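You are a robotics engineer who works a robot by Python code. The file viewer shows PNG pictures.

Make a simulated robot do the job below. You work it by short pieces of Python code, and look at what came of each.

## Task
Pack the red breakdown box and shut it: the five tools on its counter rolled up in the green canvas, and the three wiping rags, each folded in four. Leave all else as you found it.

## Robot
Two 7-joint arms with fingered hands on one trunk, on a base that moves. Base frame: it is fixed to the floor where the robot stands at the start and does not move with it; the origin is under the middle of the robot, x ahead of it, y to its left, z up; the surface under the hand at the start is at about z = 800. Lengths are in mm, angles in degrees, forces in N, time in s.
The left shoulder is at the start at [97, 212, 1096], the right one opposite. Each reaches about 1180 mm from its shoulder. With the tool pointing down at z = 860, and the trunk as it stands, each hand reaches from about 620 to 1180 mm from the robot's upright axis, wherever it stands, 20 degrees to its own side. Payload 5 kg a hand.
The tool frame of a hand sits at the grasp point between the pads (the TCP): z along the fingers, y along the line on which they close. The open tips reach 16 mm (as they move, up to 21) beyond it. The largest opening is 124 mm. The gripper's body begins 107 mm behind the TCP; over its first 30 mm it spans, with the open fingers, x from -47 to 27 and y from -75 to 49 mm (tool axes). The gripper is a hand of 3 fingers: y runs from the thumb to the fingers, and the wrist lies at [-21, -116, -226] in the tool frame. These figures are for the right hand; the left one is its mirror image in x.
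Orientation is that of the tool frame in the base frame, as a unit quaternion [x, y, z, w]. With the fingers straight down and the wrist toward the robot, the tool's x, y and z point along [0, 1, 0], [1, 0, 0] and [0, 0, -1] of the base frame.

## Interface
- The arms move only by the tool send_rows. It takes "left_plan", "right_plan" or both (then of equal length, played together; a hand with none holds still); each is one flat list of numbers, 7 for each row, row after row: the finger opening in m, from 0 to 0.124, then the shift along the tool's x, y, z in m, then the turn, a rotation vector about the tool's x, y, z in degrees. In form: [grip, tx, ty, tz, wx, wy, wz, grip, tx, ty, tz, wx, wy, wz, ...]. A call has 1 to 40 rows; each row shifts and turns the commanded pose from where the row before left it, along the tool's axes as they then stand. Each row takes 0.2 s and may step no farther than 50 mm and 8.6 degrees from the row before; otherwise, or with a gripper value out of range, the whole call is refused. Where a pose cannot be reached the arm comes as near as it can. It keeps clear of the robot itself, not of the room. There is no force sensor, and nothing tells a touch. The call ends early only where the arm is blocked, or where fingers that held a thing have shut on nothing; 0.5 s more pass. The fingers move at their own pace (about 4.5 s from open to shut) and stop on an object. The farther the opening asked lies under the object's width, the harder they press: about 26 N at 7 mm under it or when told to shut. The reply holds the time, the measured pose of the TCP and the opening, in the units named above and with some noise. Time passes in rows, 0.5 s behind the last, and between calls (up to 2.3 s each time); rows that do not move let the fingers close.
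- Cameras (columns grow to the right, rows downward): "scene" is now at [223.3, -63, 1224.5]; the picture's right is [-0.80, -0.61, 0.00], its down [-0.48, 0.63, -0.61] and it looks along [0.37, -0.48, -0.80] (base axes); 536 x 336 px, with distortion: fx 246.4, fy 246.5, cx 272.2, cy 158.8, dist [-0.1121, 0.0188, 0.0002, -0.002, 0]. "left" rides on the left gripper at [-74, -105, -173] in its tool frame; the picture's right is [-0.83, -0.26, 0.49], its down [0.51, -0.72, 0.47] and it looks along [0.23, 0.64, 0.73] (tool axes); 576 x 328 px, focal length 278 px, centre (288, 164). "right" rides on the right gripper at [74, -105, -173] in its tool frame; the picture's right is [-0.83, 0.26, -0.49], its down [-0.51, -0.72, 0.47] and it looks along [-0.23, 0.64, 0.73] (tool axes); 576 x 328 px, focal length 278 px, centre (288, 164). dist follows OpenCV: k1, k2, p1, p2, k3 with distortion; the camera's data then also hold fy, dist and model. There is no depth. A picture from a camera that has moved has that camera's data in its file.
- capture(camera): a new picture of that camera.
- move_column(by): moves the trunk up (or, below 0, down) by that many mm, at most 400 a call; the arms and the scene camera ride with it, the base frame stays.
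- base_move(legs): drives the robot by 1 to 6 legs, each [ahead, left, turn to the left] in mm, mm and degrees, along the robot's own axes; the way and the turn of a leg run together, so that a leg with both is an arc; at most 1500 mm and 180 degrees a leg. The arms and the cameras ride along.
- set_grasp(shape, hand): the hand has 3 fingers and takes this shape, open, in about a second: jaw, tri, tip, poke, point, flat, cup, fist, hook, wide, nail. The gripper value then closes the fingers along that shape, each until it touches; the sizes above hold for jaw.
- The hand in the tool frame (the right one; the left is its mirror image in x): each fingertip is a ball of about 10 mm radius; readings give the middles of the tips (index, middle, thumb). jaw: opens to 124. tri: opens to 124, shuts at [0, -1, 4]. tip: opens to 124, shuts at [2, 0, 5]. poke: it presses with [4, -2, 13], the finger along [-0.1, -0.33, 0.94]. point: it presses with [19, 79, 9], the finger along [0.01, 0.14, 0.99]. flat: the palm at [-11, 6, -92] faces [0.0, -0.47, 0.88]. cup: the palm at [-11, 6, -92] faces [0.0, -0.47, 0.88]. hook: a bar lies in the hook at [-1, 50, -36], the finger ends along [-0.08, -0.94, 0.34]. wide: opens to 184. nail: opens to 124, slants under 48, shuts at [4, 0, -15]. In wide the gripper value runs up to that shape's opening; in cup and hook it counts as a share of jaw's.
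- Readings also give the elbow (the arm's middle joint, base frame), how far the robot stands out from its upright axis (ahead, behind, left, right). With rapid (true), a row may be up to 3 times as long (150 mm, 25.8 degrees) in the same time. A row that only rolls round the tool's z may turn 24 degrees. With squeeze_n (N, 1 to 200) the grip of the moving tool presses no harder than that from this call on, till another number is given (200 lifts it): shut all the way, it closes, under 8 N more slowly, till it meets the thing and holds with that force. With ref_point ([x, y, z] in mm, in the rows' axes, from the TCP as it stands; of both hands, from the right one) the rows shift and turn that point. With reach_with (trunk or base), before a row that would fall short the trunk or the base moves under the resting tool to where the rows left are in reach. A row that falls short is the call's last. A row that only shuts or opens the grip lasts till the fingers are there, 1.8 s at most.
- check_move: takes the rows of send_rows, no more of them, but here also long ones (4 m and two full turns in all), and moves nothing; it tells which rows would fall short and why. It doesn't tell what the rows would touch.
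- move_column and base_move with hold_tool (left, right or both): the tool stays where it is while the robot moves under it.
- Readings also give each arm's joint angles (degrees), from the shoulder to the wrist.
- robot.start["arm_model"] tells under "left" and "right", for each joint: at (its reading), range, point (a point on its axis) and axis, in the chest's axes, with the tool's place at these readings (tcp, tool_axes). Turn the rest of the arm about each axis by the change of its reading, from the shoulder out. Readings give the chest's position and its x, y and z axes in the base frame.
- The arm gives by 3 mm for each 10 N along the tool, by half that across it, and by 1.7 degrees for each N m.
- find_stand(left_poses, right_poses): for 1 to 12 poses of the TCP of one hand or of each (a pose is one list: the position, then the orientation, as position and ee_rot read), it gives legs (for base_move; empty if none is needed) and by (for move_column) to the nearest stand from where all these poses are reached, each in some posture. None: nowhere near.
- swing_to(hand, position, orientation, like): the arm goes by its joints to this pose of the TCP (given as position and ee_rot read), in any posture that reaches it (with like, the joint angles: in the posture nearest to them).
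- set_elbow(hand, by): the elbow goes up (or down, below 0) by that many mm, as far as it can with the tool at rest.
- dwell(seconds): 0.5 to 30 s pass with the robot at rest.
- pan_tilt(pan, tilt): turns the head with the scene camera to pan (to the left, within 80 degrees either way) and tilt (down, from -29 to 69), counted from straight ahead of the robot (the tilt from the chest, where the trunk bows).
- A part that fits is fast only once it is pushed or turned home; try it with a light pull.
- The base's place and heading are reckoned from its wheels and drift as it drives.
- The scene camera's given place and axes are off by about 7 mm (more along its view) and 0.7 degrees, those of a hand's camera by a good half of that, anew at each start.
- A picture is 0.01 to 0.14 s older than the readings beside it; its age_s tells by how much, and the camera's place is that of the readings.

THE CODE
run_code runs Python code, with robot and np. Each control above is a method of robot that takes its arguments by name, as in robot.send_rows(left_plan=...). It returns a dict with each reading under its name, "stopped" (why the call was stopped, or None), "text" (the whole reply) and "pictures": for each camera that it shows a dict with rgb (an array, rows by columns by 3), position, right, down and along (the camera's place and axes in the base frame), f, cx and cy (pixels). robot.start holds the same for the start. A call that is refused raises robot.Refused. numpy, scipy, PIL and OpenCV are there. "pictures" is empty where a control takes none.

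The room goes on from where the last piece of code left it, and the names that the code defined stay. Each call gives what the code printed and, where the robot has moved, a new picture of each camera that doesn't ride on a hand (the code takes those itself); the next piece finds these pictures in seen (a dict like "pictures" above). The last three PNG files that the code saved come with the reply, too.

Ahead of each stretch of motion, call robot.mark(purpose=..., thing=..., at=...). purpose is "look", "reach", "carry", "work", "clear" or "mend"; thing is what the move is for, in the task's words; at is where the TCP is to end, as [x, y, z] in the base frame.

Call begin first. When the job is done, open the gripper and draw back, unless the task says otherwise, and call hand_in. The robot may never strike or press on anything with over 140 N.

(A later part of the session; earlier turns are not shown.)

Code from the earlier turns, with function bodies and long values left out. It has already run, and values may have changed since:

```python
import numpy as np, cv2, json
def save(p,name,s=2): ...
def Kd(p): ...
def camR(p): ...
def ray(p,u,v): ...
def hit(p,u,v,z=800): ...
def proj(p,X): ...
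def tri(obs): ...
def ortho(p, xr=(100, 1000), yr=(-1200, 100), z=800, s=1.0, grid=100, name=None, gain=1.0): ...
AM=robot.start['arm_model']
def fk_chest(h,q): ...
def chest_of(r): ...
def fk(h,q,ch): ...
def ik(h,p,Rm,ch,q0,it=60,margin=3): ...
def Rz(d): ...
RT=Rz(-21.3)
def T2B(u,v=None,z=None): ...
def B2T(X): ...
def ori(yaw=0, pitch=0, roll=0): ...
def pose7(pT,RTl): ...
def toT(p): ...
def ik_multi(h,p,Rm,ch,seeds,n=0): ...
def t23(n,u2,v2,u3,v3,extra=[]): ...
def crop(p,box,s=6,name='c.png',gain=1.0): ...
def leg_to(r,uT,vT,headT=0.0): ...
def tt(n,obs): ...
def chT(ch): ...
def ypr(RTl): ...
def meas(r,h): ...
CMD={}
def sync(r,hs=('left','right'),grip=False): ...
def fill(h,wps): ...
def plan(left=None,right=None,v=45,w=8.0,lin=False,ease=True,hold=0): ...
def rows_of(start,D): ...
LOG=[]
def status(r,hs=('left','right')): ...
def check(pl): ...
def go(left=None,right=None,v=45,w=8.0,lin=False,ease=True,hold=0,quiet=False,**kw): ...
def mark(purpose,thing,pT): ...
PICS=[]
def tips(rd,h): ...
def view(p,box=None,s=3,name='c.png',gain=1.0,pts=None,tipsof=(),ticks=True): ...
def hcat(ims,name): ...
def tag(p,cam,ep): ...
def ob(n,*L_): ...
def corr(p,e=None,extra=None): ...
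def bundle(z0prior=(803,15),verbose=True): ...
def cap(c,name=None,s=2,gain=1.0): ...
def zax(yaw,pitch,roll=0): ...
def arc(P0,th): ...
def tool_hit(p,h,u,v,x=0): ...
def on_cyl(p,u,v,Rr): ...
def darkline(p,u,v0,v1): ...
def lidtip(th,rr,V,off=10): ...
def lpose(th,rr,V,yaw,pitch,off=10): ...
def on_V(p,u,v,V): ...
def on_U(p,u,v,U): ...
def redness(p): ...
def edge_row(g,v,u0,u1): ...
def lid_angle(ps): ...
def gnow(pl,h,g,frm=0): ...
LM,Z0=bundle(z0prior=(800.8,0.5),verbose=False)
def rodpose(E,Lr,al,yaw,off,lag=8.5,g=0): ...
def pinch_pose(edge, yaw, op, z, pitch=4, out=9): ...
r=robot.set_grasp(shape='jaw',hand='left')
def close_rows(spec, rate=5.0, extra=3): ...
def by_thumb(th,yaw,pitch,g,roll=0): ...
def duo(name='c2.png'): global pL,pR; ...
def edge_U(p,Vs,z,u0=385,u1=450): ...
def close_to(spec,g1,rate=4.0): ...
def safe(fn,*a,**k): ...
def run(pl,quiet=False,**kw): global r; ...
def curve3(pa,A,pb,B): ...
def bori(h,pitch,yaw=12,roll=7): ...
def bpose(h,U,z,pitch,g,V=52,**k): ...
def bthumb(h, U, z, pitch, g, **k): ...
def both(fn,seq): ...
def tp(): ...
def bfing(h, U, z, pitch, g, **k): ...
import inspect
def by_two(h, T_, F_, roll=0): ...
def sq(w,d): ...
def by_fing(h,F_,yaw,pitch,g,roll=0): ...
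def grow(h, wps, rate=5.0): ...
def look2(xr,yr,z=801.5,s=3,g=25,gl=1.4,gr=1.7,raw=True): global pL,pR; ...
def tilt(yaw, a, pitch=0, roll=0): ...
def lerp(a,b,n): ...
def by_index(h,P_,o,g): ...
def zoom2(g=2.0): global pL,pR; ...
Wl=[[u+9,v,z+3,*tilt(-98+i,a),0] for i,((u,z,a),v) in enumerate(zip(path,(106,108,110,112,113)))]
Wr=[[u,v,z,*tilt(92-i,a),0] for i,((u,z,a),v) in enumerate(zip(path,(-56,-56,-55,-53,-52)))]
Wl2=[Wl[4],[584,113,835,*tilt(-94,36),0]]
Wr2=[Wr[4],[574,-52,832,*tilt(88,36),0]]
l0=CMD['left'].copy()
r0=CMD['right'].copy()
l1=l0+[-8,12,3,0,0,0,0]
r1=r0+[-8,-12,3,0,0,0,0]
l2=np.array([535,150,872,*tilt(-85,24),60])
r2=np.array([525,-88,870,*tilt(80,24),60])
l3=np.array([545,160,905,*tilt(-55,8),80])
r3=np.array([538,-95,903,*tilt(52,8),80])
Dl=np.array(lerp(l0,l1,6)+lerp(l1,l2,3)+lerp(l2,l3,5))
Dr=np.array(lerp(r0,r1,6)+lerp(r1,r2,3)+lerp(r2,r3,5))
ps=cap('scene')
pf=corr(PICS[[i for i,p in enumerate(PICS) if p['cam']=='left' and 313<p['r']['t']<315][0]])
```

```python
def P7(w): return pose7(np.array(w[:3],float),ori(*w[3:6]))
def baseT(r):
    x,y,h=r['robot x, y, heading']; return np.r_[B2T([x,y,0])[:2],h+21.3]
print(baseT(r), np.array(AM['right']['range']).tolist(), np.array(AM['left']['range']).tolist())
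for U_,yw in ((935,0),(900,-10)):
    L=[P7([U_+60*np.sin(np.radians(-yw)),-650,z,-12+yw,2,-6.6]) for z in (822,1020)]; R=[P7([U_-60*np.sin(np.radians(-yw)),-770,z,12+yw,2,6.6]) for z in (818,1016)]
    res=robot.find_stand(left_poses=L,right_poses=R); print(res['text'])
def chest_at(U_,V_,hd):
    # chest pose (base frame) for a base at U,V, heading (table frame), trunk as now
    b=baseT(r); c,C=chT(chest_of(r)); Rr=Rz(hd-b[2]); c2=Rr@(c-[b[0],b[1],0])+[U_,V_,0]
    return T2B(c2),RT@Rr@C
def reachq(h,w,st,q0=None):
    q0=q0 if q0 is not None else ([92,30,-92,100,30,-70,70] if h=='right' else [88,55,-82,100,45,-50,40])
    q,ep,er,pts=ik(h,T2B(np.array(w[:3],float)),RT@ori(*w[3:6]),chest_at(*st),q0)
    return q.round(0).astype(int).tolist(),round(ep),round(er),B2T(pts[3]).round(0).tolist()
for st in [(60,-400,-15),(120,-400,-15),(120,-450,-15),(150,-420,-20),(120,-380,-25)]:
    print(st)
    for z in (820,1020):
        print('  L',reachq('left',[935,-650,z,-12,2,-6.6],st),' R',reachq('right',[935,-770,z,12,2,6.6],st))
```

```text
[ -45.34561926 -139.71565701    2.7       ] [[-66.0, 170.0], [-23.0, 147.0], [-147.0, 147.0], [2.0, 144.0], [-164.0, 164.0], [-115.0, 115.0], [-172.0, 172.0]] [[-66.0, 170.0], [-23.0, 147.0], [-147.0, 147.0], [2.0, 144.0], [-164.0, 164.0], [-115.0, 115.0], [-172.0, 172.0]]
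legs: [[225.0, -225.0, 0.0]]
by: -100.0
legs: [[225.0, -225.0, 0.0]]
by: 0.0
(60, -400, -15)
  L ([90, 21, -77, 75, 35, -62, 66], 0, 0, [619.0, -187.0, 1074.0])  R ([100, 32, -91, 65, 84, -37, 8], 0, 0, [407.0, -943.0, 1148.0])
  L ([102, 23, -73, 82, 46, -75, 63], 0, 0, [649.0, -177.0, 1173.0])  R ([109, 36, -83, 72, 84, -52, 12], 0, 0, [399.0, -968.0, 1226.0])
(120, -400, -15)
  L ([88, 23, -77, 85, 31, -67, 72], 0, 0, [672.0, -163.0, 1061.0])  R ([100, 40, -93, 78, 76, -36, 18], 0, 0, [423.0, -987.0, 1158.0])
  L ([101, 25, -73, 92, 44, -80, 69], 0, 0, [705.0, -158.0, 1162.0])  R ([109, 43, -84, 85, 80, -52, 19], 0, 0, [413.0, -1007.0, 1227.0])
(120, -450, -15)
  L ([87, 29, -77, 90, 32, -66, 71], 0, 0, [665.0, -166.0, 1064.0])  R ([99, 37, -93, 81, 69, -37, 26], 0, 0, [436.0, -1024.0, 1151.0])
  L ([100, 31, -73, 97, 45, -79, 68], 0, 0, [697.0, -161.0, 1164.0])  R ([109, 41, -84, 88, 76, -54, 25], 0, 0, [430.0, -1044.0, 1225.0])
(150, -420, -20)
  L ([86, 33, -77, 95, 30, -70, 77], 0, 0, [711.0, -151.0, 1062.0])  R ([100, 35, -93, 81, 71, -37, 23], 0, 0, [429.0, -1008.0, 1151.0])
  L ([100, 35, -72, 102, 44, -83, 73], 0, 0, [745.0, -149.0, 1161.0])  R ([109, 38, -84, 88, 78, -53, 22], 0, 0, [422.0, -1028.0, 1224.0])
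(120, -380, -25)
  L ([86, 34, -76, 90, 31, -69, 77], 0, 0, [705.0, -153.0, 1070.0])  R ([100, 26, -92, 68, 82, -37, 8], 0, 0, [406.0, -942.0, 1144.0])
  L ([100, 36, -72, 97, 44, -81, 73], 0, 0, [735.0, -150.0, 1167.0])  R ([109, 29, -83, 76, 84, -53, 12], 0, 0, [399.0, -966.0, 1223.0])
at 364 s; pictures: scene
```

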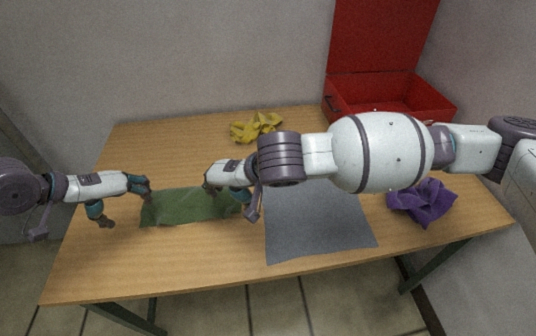

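```python
def two(Uc,Vc,z,yw,pitch=2,d=60,iy=12,ir=7,g=80):
    out={}
    for h,s in (('left',1),('right',-1)):
        p=np.array([Uc,Vc,z+(4 if s>0 else 0)])+Rz(yw)@[0,s*d,0]
        out[h]=[*p,*ypr(Rz(yw)@ori(*bori(h,pitch,iy,ir))),g]
    return out
for st in [(120,-250,-20),(150,-250,-25),(180,-250,-25),(150,-280,-25),(150,-250,-32),(180,-280,-30),(120,-300,-30)]:
  for yw in (-8,):
    print(st,yw)
    for z in (820,1010):
        P_=two(925,-680,z,yw)
        print('  L',reachq('left',P_['left'],st),' R',reachq('right',P_['right'],st))
```

```text
(120, -250, -20) -8
  L ([90, 17, -78, 75, 34, -63, 66], 0, 0, [693.0, -115.0, 1071.0])  R ([100, 39, -92, 71, 82, -35, 12], 0, 0, [375.0, -858.0, 1158.0])
  L ([102, 19, -74, 82, 45, -75, 64], 0, 0, [723.0, -110.0, 1167.0])  R ([109, 43, -84, 78, 83, -51, 14], 0, 0, [362.0, -878.0, 1225.0])
(150, -250, -25) -8
  L ([88, 25, -77, 84, 32, -67, 71], 0, 0, [737.0, -102.0, 1067.0])  R ([100, 36, -93, 73, 80, -36, 13], 0, 0, [375.0, -863.0, 1155.0])
  L ([101, 26, -73, 91, 44, -79, 69], 0, 0, [769.0, -102.0, 1162.0])  R ([109, 39, -84, 80, 82, -52, 15], 0, 0, [363.0, -883.0, 1223.0])
(180, -250, -25) -8
  L ([87, 25, -77, 88, 30, -69, 74], 0, 0, [765.0, -97.0, 1060.0])  R ([100, 39, -94, 79, 77, -35, 17], 0, 0, [379.0, -879.0, 1159.0])
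  L ([100, 27, -73, 95, 43, -81, 71], 0, 0, [798.0, -99.0, 1157.0])  R ([109, 43, -85, 86, 81, -52, 18], 0, 0, [366.0, -897.0, 1224.0])
(150, -280, -25) -8
  L ([88, 28, -77, 88, 32, -67, 72], 0, 0, [738.0, -102.0, 1068.0])  R ([100, 35, -93, 76, 75, -37, 19], 0, 0, [379.0, -889.0, 1152.0])
  L ([100, 30, -73, 94, 44, -79, 69], 0, 0, [769.0, -102.0, 1162.0])  R ([109, 38, -84, 83, 79, -52, 20], 0, 0, [369.0, -909.0, 1221.0])
(150, -250, -32) -8
  L ([87, 34, -76, 89, 32, -67, 75], 0, 0, [760.0, -99.0, 1074.0])  R ([100, 26, -92, 67, 82, -38, 8], 0, 0, [369.0, -840.0, 1143.0])
  L ([100, 36, -72, 96, 44, -80, 71], 0, 0, [789.0, -98.0, 1165.0])  R ([109, 29, -84, 74, 83, -52, 12], 0, 0, [359.0, -863.0, 1219.0])
(180, -280, -30) -8
  L ([86, 35, -76, 95, 31, -70, 77], 0, 0, [781.0, -95.0, 1068.0])  R ([100, 32, -93, 78, 74, -37, 19], 0, 0, [379.0, -892.0, 1148.0])
  L ([99, 37, -72, 102, 44, -82, 73], 0, 0, [811.0, -97.0, 1161.0])  R ([109, 35, -84, 85, 78, -52, 20], 0, 0, [369.0, -911.0, 1219.0])
(120, -300, -30) -8
  L ([87, 37, -76, 89, 34, -64, 71], 0, 0, [726.0, -106.0, 1081.0])  R ([100, 24, -91, 67, 77, -38, 14], 0, 0, [372.0, -870.0, 1140.0])
  L ([100, 39, -72, 95, 46, -76, 67], 0, 0, [752.0, -103.0, 1169.0])  R ([109, 27, -83, 74, 79, -53, 17], 0, 0, [365.0, -894.0, 1216.0])
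at 364 s; pictures: none, as the robot has not moved
```

```python
for st in [(40,-180,-15),(70,-170,-15),(70,-170,-20),(90,-190,-15),(70,-200,-10),(100,-170,-20)]:
  for yw in (-5,):
    print(st,yw)
    for z in (820,1010):
        P_=two(925,-680,z,yw)
        print('  L',reachq('left',P_['left'],st),' R',reachq('right',P_['right'],st))
print(LM.keys() if hasattr(LM,'keys') else LM)
```

```text
(40, -180, -15) -5
  L ([95, -5, -77, 39, 40, -52, 54], 0, 0, [570.0, -184.0, 1106.0])  R ([98, 33, -84, 43, 102, -41, -20], 0, 0, [378.0, -730.0, 1142.0])
  L ([106, -1, -74, 50, 46, -66, 54], 0, 0, [604.0, -158.0, 1195.0])  R ([109, 39, -81, 54, 96, -53, -9], 0, 0, [362.0, -764.0, 1225.0])
(70, -170, -15) -5
  L ([94, -4, -77, 46, 37, -56, 59], 0, 0, [602.0, -161.0, 1096.0])  R ([98, 39, -87, 51, 102, -39, -17], 0, 0, [377.0, -750.0, 1149.0])
  L ([105, -1, -74, 56, 45, -69, 57], 0, 0, [635.0, -142.0, 1188.0])  R ([109, 43, -82, 60, 95, -52, -7], 0, 0, [361.0, -779.0, 1227.0])
(70, -170, -20) -5
  L ([93, 4, -77, 53, 36, -58, 62], 0, 0, [625.0, -147.0, 1090.0])  R ([98, 30, -85, 45, 101, -41, -20], 0, 0, [378.0, -730.0, 1140.0])
  L ([104, 7, -74, 61, 44, -71, 60], 0, 0, [657.0, -132.0, 1183.0])  R ([109, 35, -81, 55, 95, -53, -9], 0, 0, [362.0, -763.0, 1223.0])
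(90, -190, -15) -5
  L ([92, 1, -78, 56, 35, -59, 63], 0, 0, [631.0, -143.0, 1084.0])  R ([99, 42, -89, 59, 98, -37, -10], 0, 0, [376.0, -789.0, 1156.0])
  L ([104, 3, -74, 64, 44, -72, 61], 0, 0, [663.0, -130.0, 1179.0])  R ([109, 46, -83, 68, 93, -52, -1], 0, 0, [360.0, -813.0, 1228.0])
(70, -200, -10) -5
  L ([93, -7, -78, 46, 37, -55, 57], 0, 0, [590.0, -168.0, 1095.0])  R ([99, 47, -90, 60, 98, -36, -8], 0, 0, [378.0, -797.0, 1161.0])
  L ([105, -4, -75, 56, 45, -68, 56], 0, 0, [623.0, -148.0, 1187.0])  R ([109, 51, -83, 68, 92, -51, 0], 0, 0, [360.0, -821.0, 1230.0])
(100, -170, -20) -5
  L ([92, 6, -77, 59, 33, -61, 66], 0, 0, [657.0, -132.0, 1081.0])  R ([99, 36, -88, 54, 100, -39, -15], 0, 0, [376.0, -760.0, 1147.0])
  L ([104, 8, -74, 67, 43, -74, 64], 0, 0, [689.0, -122.0, 1176.0])  R ([109, 40, -83, 63, 94, -52, -6], 0, 0, [360.0, -786.0, 1225.0])
dict_keys(['F', 'FR', 'G', 'HL', 'HR', 't:A', 't:B', 't:C', 't:D', 't:E', 't:I', 't:J', 't:K', 't:L', 't:M', 't:N'])
at 364 s; pictures: none, as the robot has not moved
```

```python
def thumb2(h,T_,g,pitch=0.5,yw=-2,iy=12,ir=7):
    o=ypr(Rz(yw)@ori(*bori(h,pitch,iy,ir))); return by_thumb(T_,o[0],o[1],g,o[2])
Wl=[[600,105,900,-32,2,-4,92],thumb2('left',(598,70,852),94),thumb2('left',(597,70,836),94)]
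Wr=[[595,-75,897,28,2,4,92],thumb2('right',(588,-58,848),94),thumb2('right',(587,-58,832),94)]
pl=plan(left=Wl,right=Wr,v=[30,25,7],w=8); c=check(pl)
mark('reach','five tools rolled up in the green canvas',Wr[-1][:3])
if 'every row' in c['text']: safe(run,pl)
tp(); look2((500,720),(-150,200),z=812,s=2.4)
```

```text
check(10 rows): every row is in reach
left fingertips at the last pose, as now bent (base frame): [[663.0, -219.0, 836.0], [677.0, -201.0, 834.0], [586.0, -155.0, 837.0]]
right fingertips at the last pose, as now bent (base frame): [[630.0, -280.0, 833.0], [627.0, -304.0, 830.0], [531.0, -269.0, 832.0]]
left at [651.3, 56.3, 840.2, -14.1, 0.4, -6.8, 93.1] err [-0.6, -0.4, -0.1, -0.0, -0.1, 0.1] q [89, 55, -83, 112, 47, -51, 52] elb [264.0, 462.0, 1134.0]
right at [641.9, -49.2, 836.2, 10.0, 0.5, 6.7, 94.4] err [-0.8, -0.5, -0.1, -0.0, -0.0, -0.2] q [87, 31, -82, 110, 31, -74, 76] elb [420.0, -545.0, 1063.0]
[[703.0, 34.0, 836.0], [708.0, 57.0, 833.0], [595.0, 70.0, 837.0]] [[696.0, -31.0, 833.0], [700.0, -55.0, 829.0], [585.0, -59.0, 832.0]] 93.1 94.4
at 367 s; pictures: scene, h.png, o.png
```

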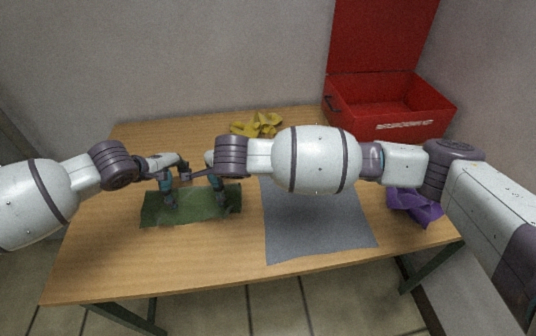

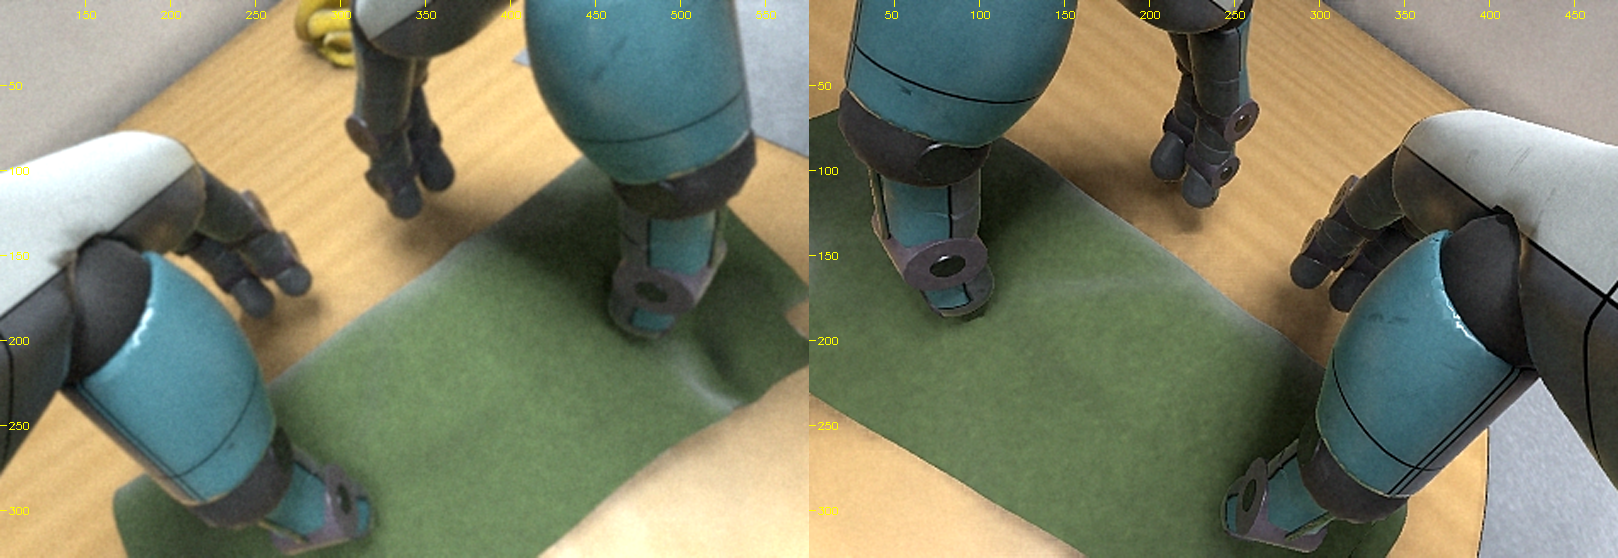

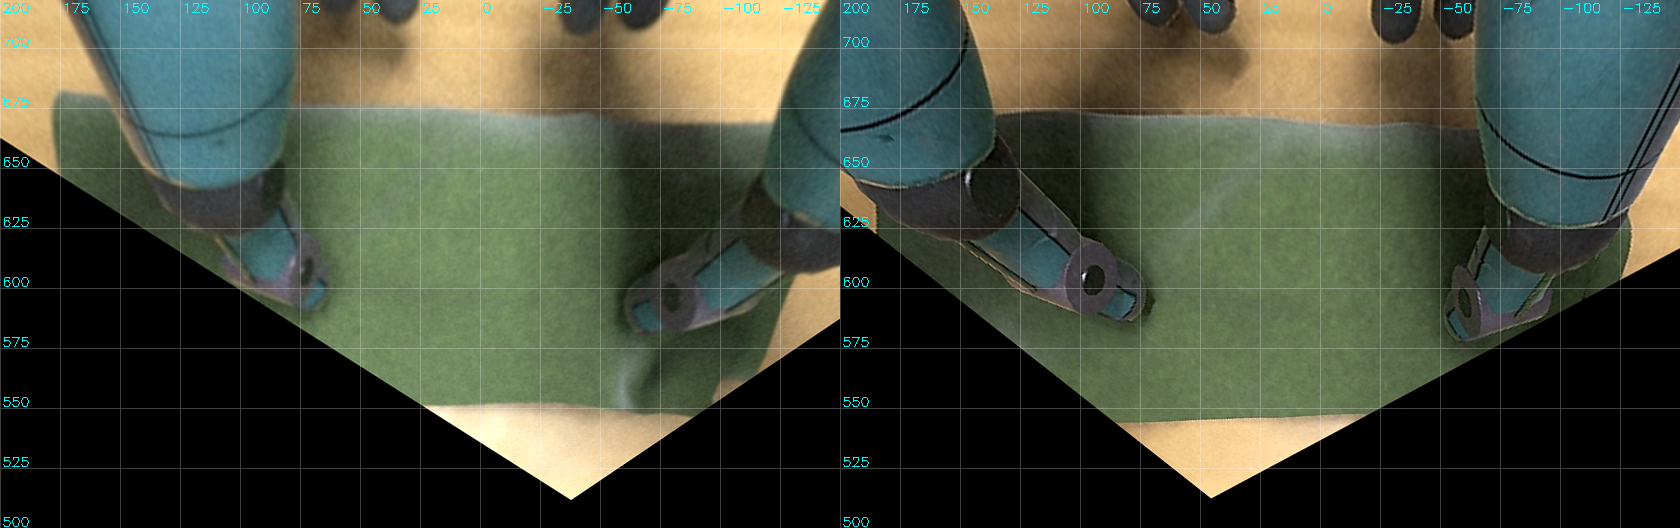

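```python
safe(go,left=[thumb2('left',(597,70,828.5),94)],right=[thumb2('right',(587,-58,824.5),94)],v=4)
tp(); look2(None,None)
```

```text
left at [651.2, 56.5, 833.2, -14.1, 0.4, -6.8, 93.4] err [-0.7, -0.3, 0.4, -0.0, -0.1, 0.1] q [88, 55, -83, 111, 46, -50, 52] elb [264.0, 462.0, 1131.0]
right at [641.8, -49.3, 828.6, 9.9, 0.5, 6.7, 94.4] err [-0.9, -0.7, -0.2, -0.1, -0.0, -0.2] q [86, 31, -82, 109, 30, -73, 76] elb [419.0, -544.0, 1059.0]
[[703.0, 34.0, 829.0], [708.0, 57.0, 826.0], [594.0, 69.0, 830.0]] [[695.0, -31.0, 826.0], [700.0, -55.0, 822.0], [585.0, -59.0, 825.0]] 93.4 94.4
at 368 s; pictures: scene, h.png
```

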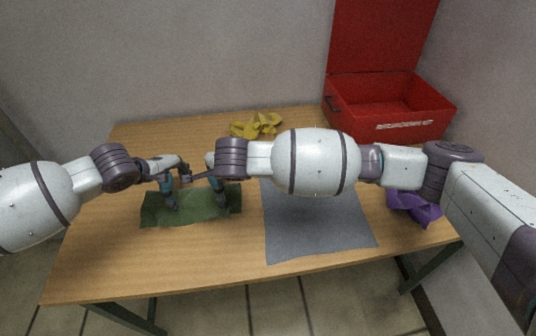

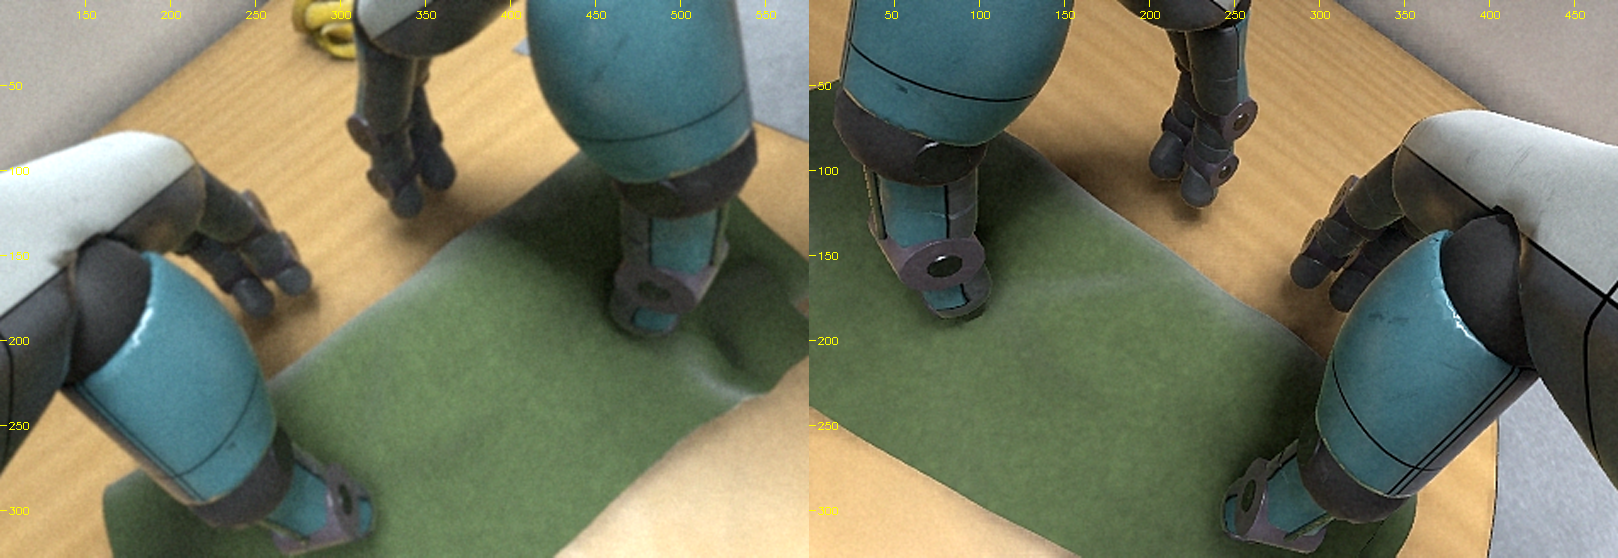

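```python
st=[(587,821),(578,819.5),(568,815.5),(558,811.5)]
Wl=[thumb2('left',(u+9,70,z+4),94) for u,z in st]; Wr=[thumb2('right',(u,-58,z),94) for u,z in st]
mark('work','green canvas',Wr[-1][:3])
safe(go,left=Wl[:1],right=Wr[:1],v=4)
safe(go,left=Wl[1:],right=Wr[1:],v=6)
tp(); look2((500,720),(-150,200),z=812,s=2.4)
```

```text
left at [649.7, 56.4, 830.5, -14.1, 0.2, -6.8, 93.7] err [-1.2, -0.4, 1.2, -0.0, -0.3, 0.1] q [88, 55, -83, 111, 46, -50, 52] elb [263.0, 461.0, 1129.0]
right at [640.9, -49.4, 825.9, 9.9, 0.2, 6.8, 94.7] err [-1.8, -0.7, 0.6, -0.1, -0.3, -0.1] q [86, 31, -82, 109, 30, -73, 76] elb [418.0, -543.0, 1057.0]
left at [622.0, 57.0, 820.1, -14.1, 0.7, -6.7, 93.4] err [0.1, 0.2, 0.3, -0.1, 0.2, 0.2] q [86, 57, -84, 115, 42, -50, 55] elb [247.0, 471.0, 1128.0]
right at [612.8, -49.5, 815.8, 9.9, 0.4, 6.6, 92.4] err [-0.9, -0.8, 0.0, -0.1, -0.1, -0.3] q [84, 32, -83, 112, 27, -74, 79] elb [410.0, -548.0, 1049.0]
[[675.0, 36.0, 817.0], [681.0, 58.0, 814.0], [566.0, 71.0, 816.0]] [[667.0, -31.0, 813.0], [671.0, -55.0, 809.0], [557.0, -60.0, 812.0]] 93.4 92.4
at 371 s; pictures: scene, h.png, o.png
```

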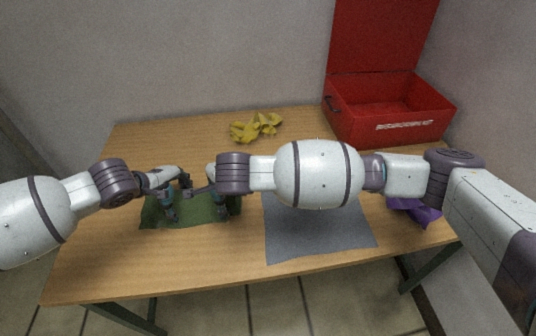

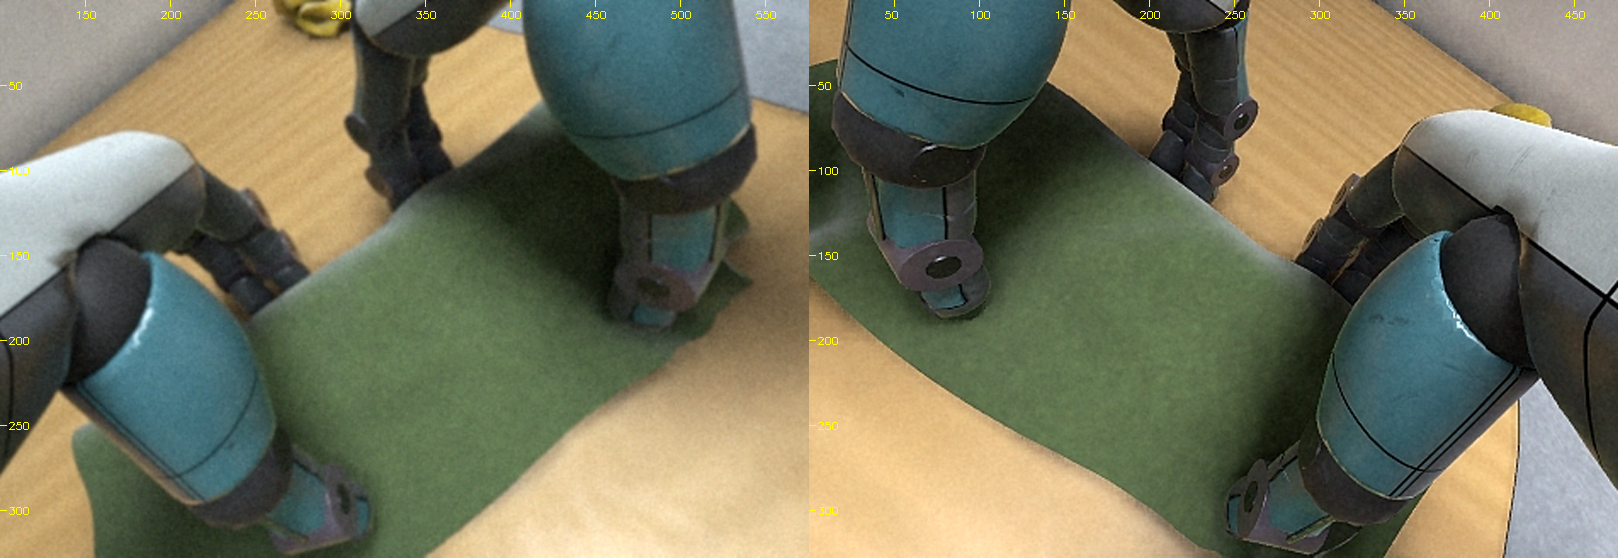

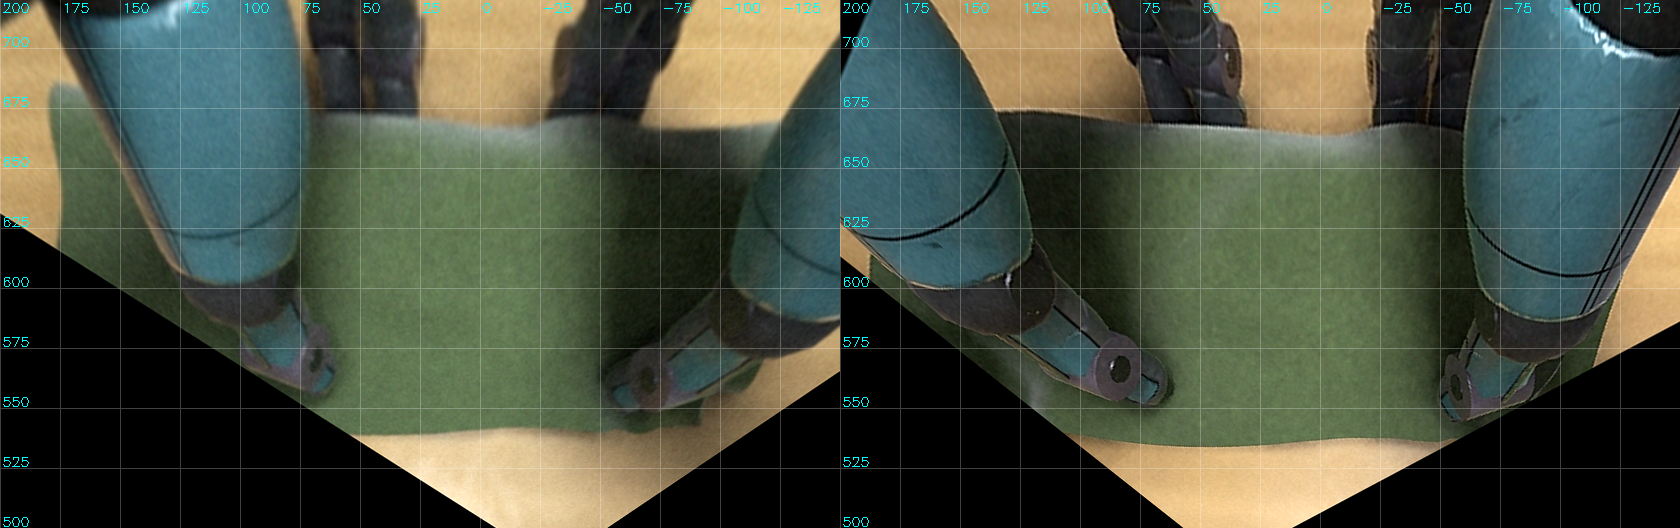

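```python
out={}
for h in ('left','right'):
    c=CMD[h].copy(); y=ori(*c[3:6])[:,1].copy(); y[2]=0; D=[]
    for adv,dz,g in [(2.2,-1,89),(4.4,-1.2,84),(6.6,-1.2,79),(8.5,-1.2,74),(8.5,-1.2,66)]:
        d=c.copy(); d[:3]+=y*adv; d[2]+=dz; d[4]+=0.8; d[6]=g; D.append(d)
    out[h]=np.array(D)
mark('reach','five tools rolled up in the green canvas',out['right'][-1][:3])
safe(run,out,squeeze_n=20); tp()
mark('carry','five tools rolled up in the green canvas',[925,-740,820])
safe(go,left=[[None,None,CMD['left'][2]+12,None,None,None,40]],right=[[None,None,CMD['right'][2]+12,None,None,None,40]],v=3,ease=False)
tp(); look2(None,None)
```

```text
left at [629.4, 54.9, 820.5, -13.9, 1.2, -6.7, 68.0] err [-0.8, 0.1, 1.9, 0.2, -0.1, 0.2] q [86, 56, -83, 114, 42, -50, 56] elb [251.0, 468.0, 1126.0]
right at [621.2, -47.6, 815.5, 10.1, 1.4, 6.9, 66.7] err [-0.8, -0.4, 0.9, 0.0, 0.1, -0.0] q [84, 31, -83, 111, 27, -73, 79] elb [411.0, -547.0, 1048.0]
[[671.0, 34.0, 817.0], [676.0, 59.0, 815.0], [584.0, 63.0, 816.0]] [[662.0, -31.0, 812.0], [666.0, -56.0, 809.0], [577.0, -55.0, 811.0]] 68.0 66.7
left at [630.0, 53.8, 836.5, -14.2, 1.7, -6.8, 48.5] err [-0.2, -0.9, 5.9, -0.1, 0.4, 0.1] q [87, 57, -83, 115, 43, -50, 55] elb [249.0, 470.0, 1131.0]
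right at [621.6, -47.2, 826.9, 9.9, 1.1, 6.8, 37.6] err [-0.4, -0.1, 0.3, -0.2, -0.2, -0.1] q [85, 31, -82, 112, 28, -74, 78] elb [413.0, -547.0, 1052.0]
[[658.0, 37.0, 834.0], [668.0, 60.0, 832.0], [600.0, 60.0, 834.0]] [[650.0, -34.0, 823.0], [651.0, -57.0, 823.0], [596.0, -50.0, 823.0]] 48.5 37.6
at 376 s; pictures: scene, h.png
```

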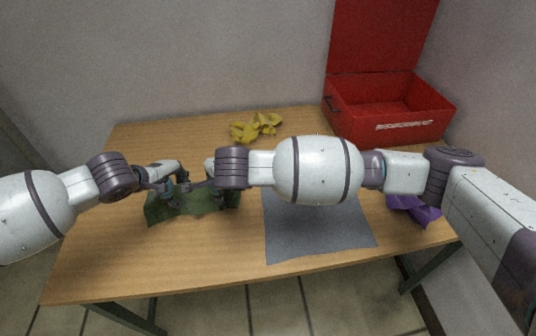

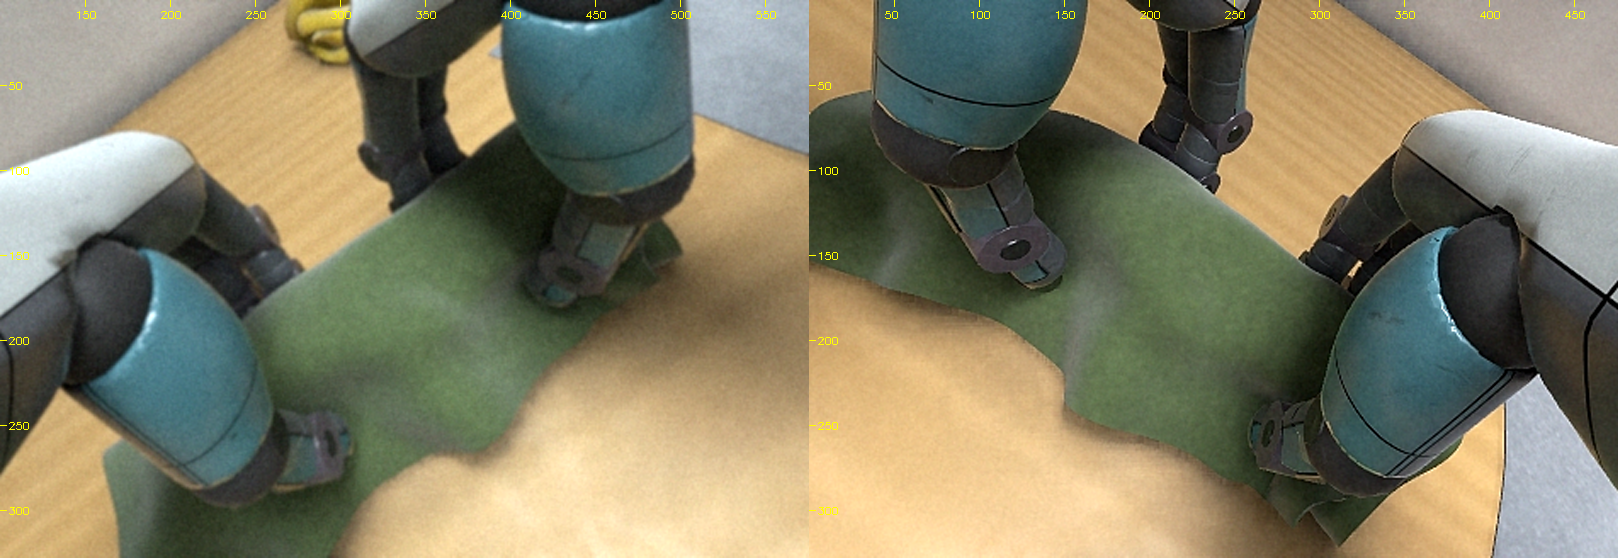

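```python
out={}
for h in ('left','right'):
    c=CMD[h].copy(); D=[]
    for i in range(1,8):
        d=c.copy(); d[2]+=2.2*i; d[6]=0; D.append(d)
    out[h]=np.array(D)
safe(run,out,squeeze_n=22); tp(); look2(None,None)
ps=cap('scene'); view(ps,(110,150,290,240),7,'s.png',1.4)
```

```text
left at [630.1, 54.5, 845.3, -13.9, 1.2, -6.6, 21.8] err [-0.0, -0.2, -0.7, 0.2, -0.1, 0.3] q [88, 57, -82, 116, 44, -52, 55] elb [251.0, 471.0, 1134.0]
right at [622.4, -46.9, 841.6, 9.8, 1.4, 6.8, 22.4] err [0.3, 0.2, -0.4, -0.3, 0.1, -0.1] q [86, 32, -82, 113, 29, -76, 79] elb [417.0, -548.0, 1060.0]
[[648.0, 41.0, 843.0], [650.0, 65.0, 841.0], [617.0, 55.0, 844.0]] [[642.0, -34.0, 839.0], [641.0, -59.0, 837.0], [604.0, -47.0, 840.0]] 21.8 22.4
at 379 s; pictures: scene, h.png, s.png
```

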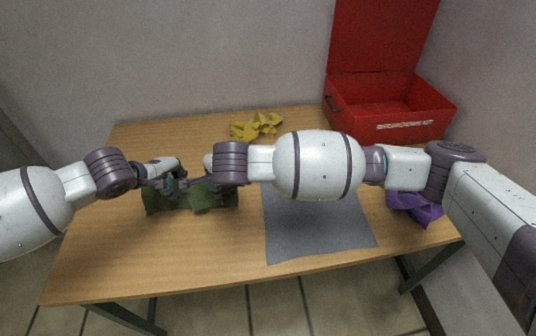

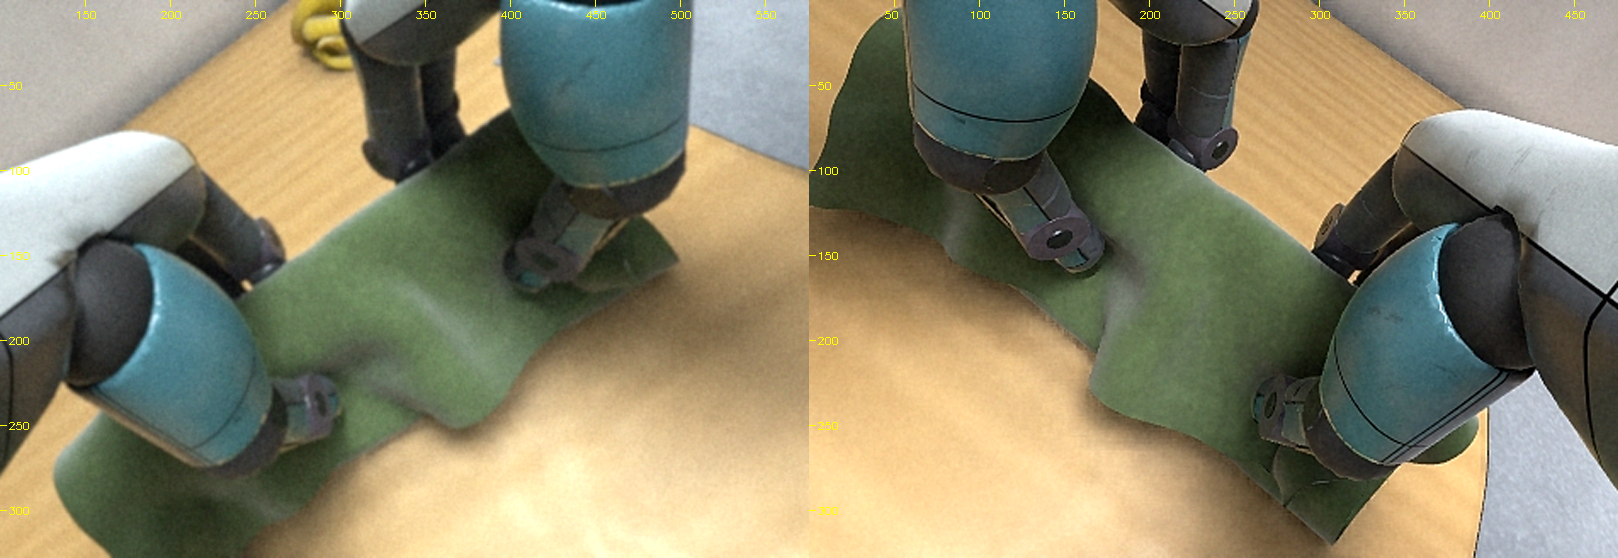

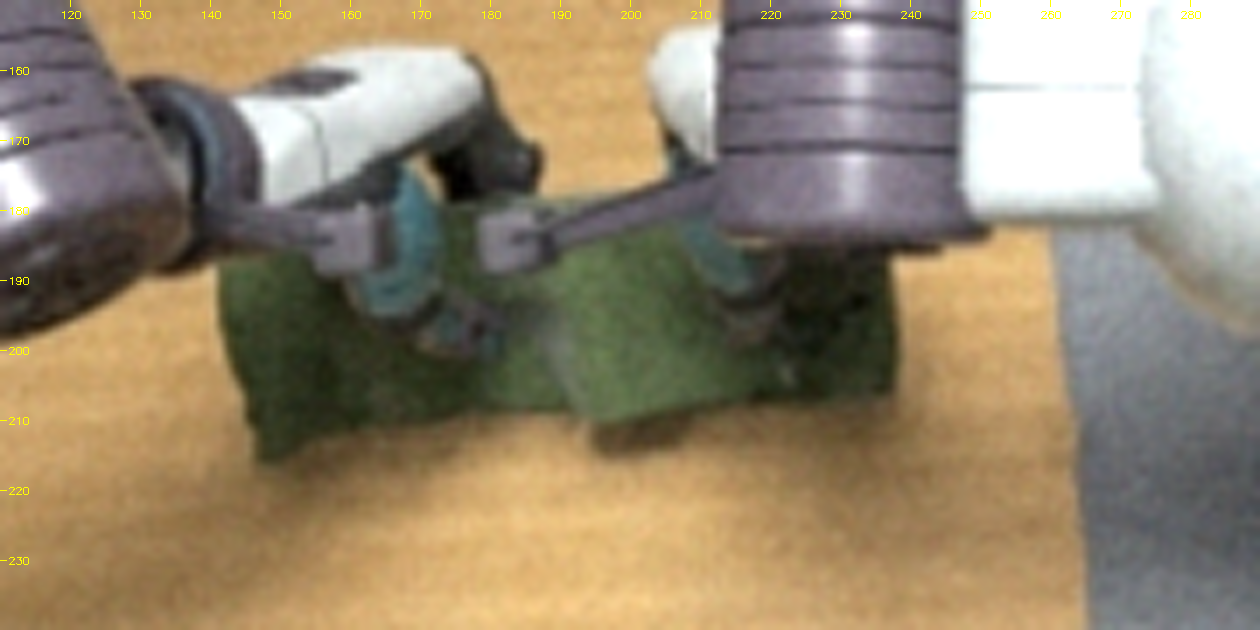

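```python
safe(go,left=[[None,None,CMD['left'][2]+35]],right=[[None,None,CMD['right'][2]+35]],v=6)
tp(); look2(None,None)
ps=cap('scene'); view(ps,(110,140,290,230),7,'s.png',1.4)
```

```text
left at [629.8, 54.5, 879.8, -13.9, 1.2, -6.4, 18.5] err [-0.3, -0.2, -1.2, 0.2, -0.1, 0.5] q [91, 58, -82, 117, 47, -54, 54] elb [252.0, 475.0, 1150.0]
right at [621.9, -46.6, 876.5, 10.0, 1.4, 6.9, 19.8] err [-0.2, 0.6, -0.5, -0.1, 0.1, 0.0] q [88, 32, -80, 115, 31, -78, 78] elb [423.0, -549.0, 1073.0]
[[647.0, 42.0, 877.0], [648.0, 67.0, 875.0], [616.0, 56.0, 878.0]] [[641.0, -34.0, 873.0], [640.0, -60.0, 871.0], [603.0, -47.0, 873.0]] 18.5 19.8
at 381 s; pictures: scene, h.png, s.png
```

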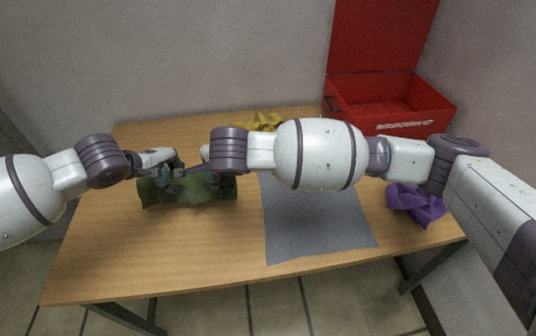

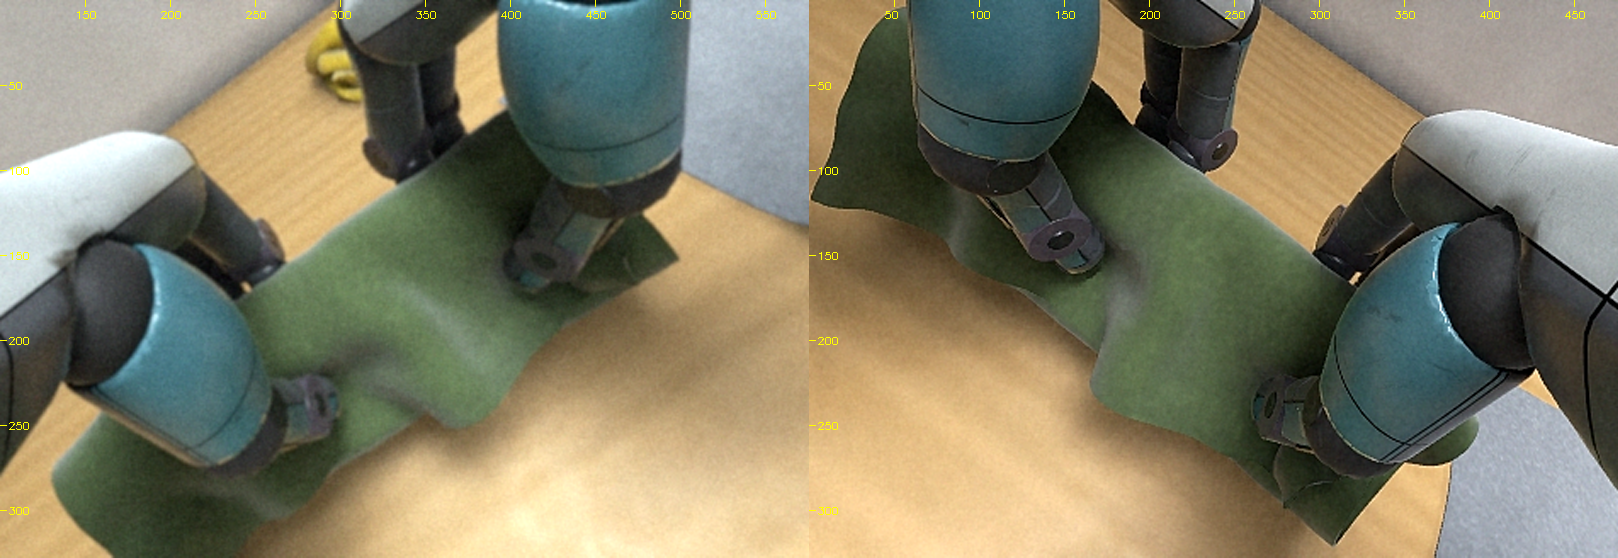

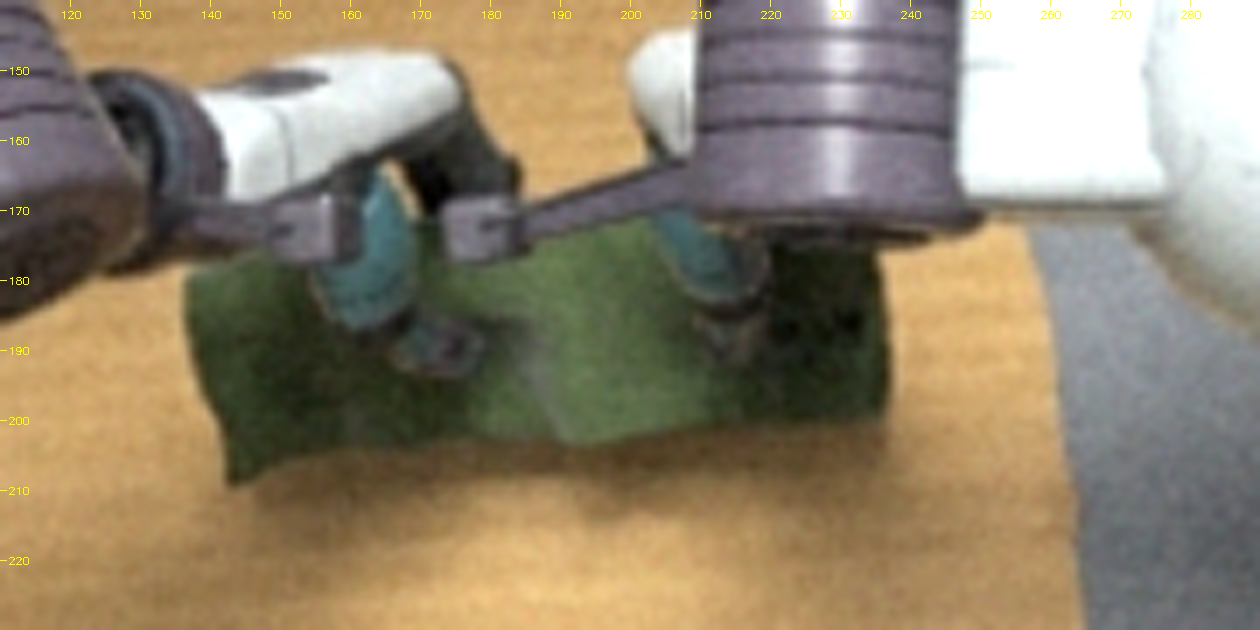

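```python
safe(go,left=[[None,None,CMD['left'][2]+30]],right=[[None,None,CMD['right'][2]+30]],v=14,quiet=True)
lg=leg_to(r,85,-180,-17); print(lg)
r=robot.base_move(legs=[lg]); print(r['stopped'],baseT(r)); LOG.append({k:v for k,v in r.items() if k!='pictures'})
sync(r); status(r); tp()
ps=cap('scene'); view(ps,(0,0,536,336),3,'s.png',1.2); look2(None,None)
```

```text
[135.0241753798611, -23.74566343131202, -19.599999999999998]
None [  85.75076728 -181.12323404  -17.1       ]
left at [785.0, -224.7, 910.3, -33.5, 1.2, -6.9, 18.5] err [0.0, 0.0, 0.0, 0.0, 0.0, 0.0] q [92, 58, -80, 118, 50, -56, 53] elb [571.0, 302.0, 1161.0]
right at [743.2, -316.8, 906.8, -9.8, 1.3, 6.8, 19.8] err [0.0, 0.0, 0.0, 0.0, 0.0, 0.0] q [90, 32, -79, 116, 34, -80, 78] elb [393.0, -725.0, 1089.0]
[[796.0, -242.0, 908.0], [806.0, -220.0, 906.0], [774.0, -219.0, 908.0]] [[766.0, -312.0, 903.0], [754.0, -335.0, 903.0], [725.0, -311.0, 904.0]] 18.5 19.8
at 388 s; pictures: scene, s.png, h.png
```

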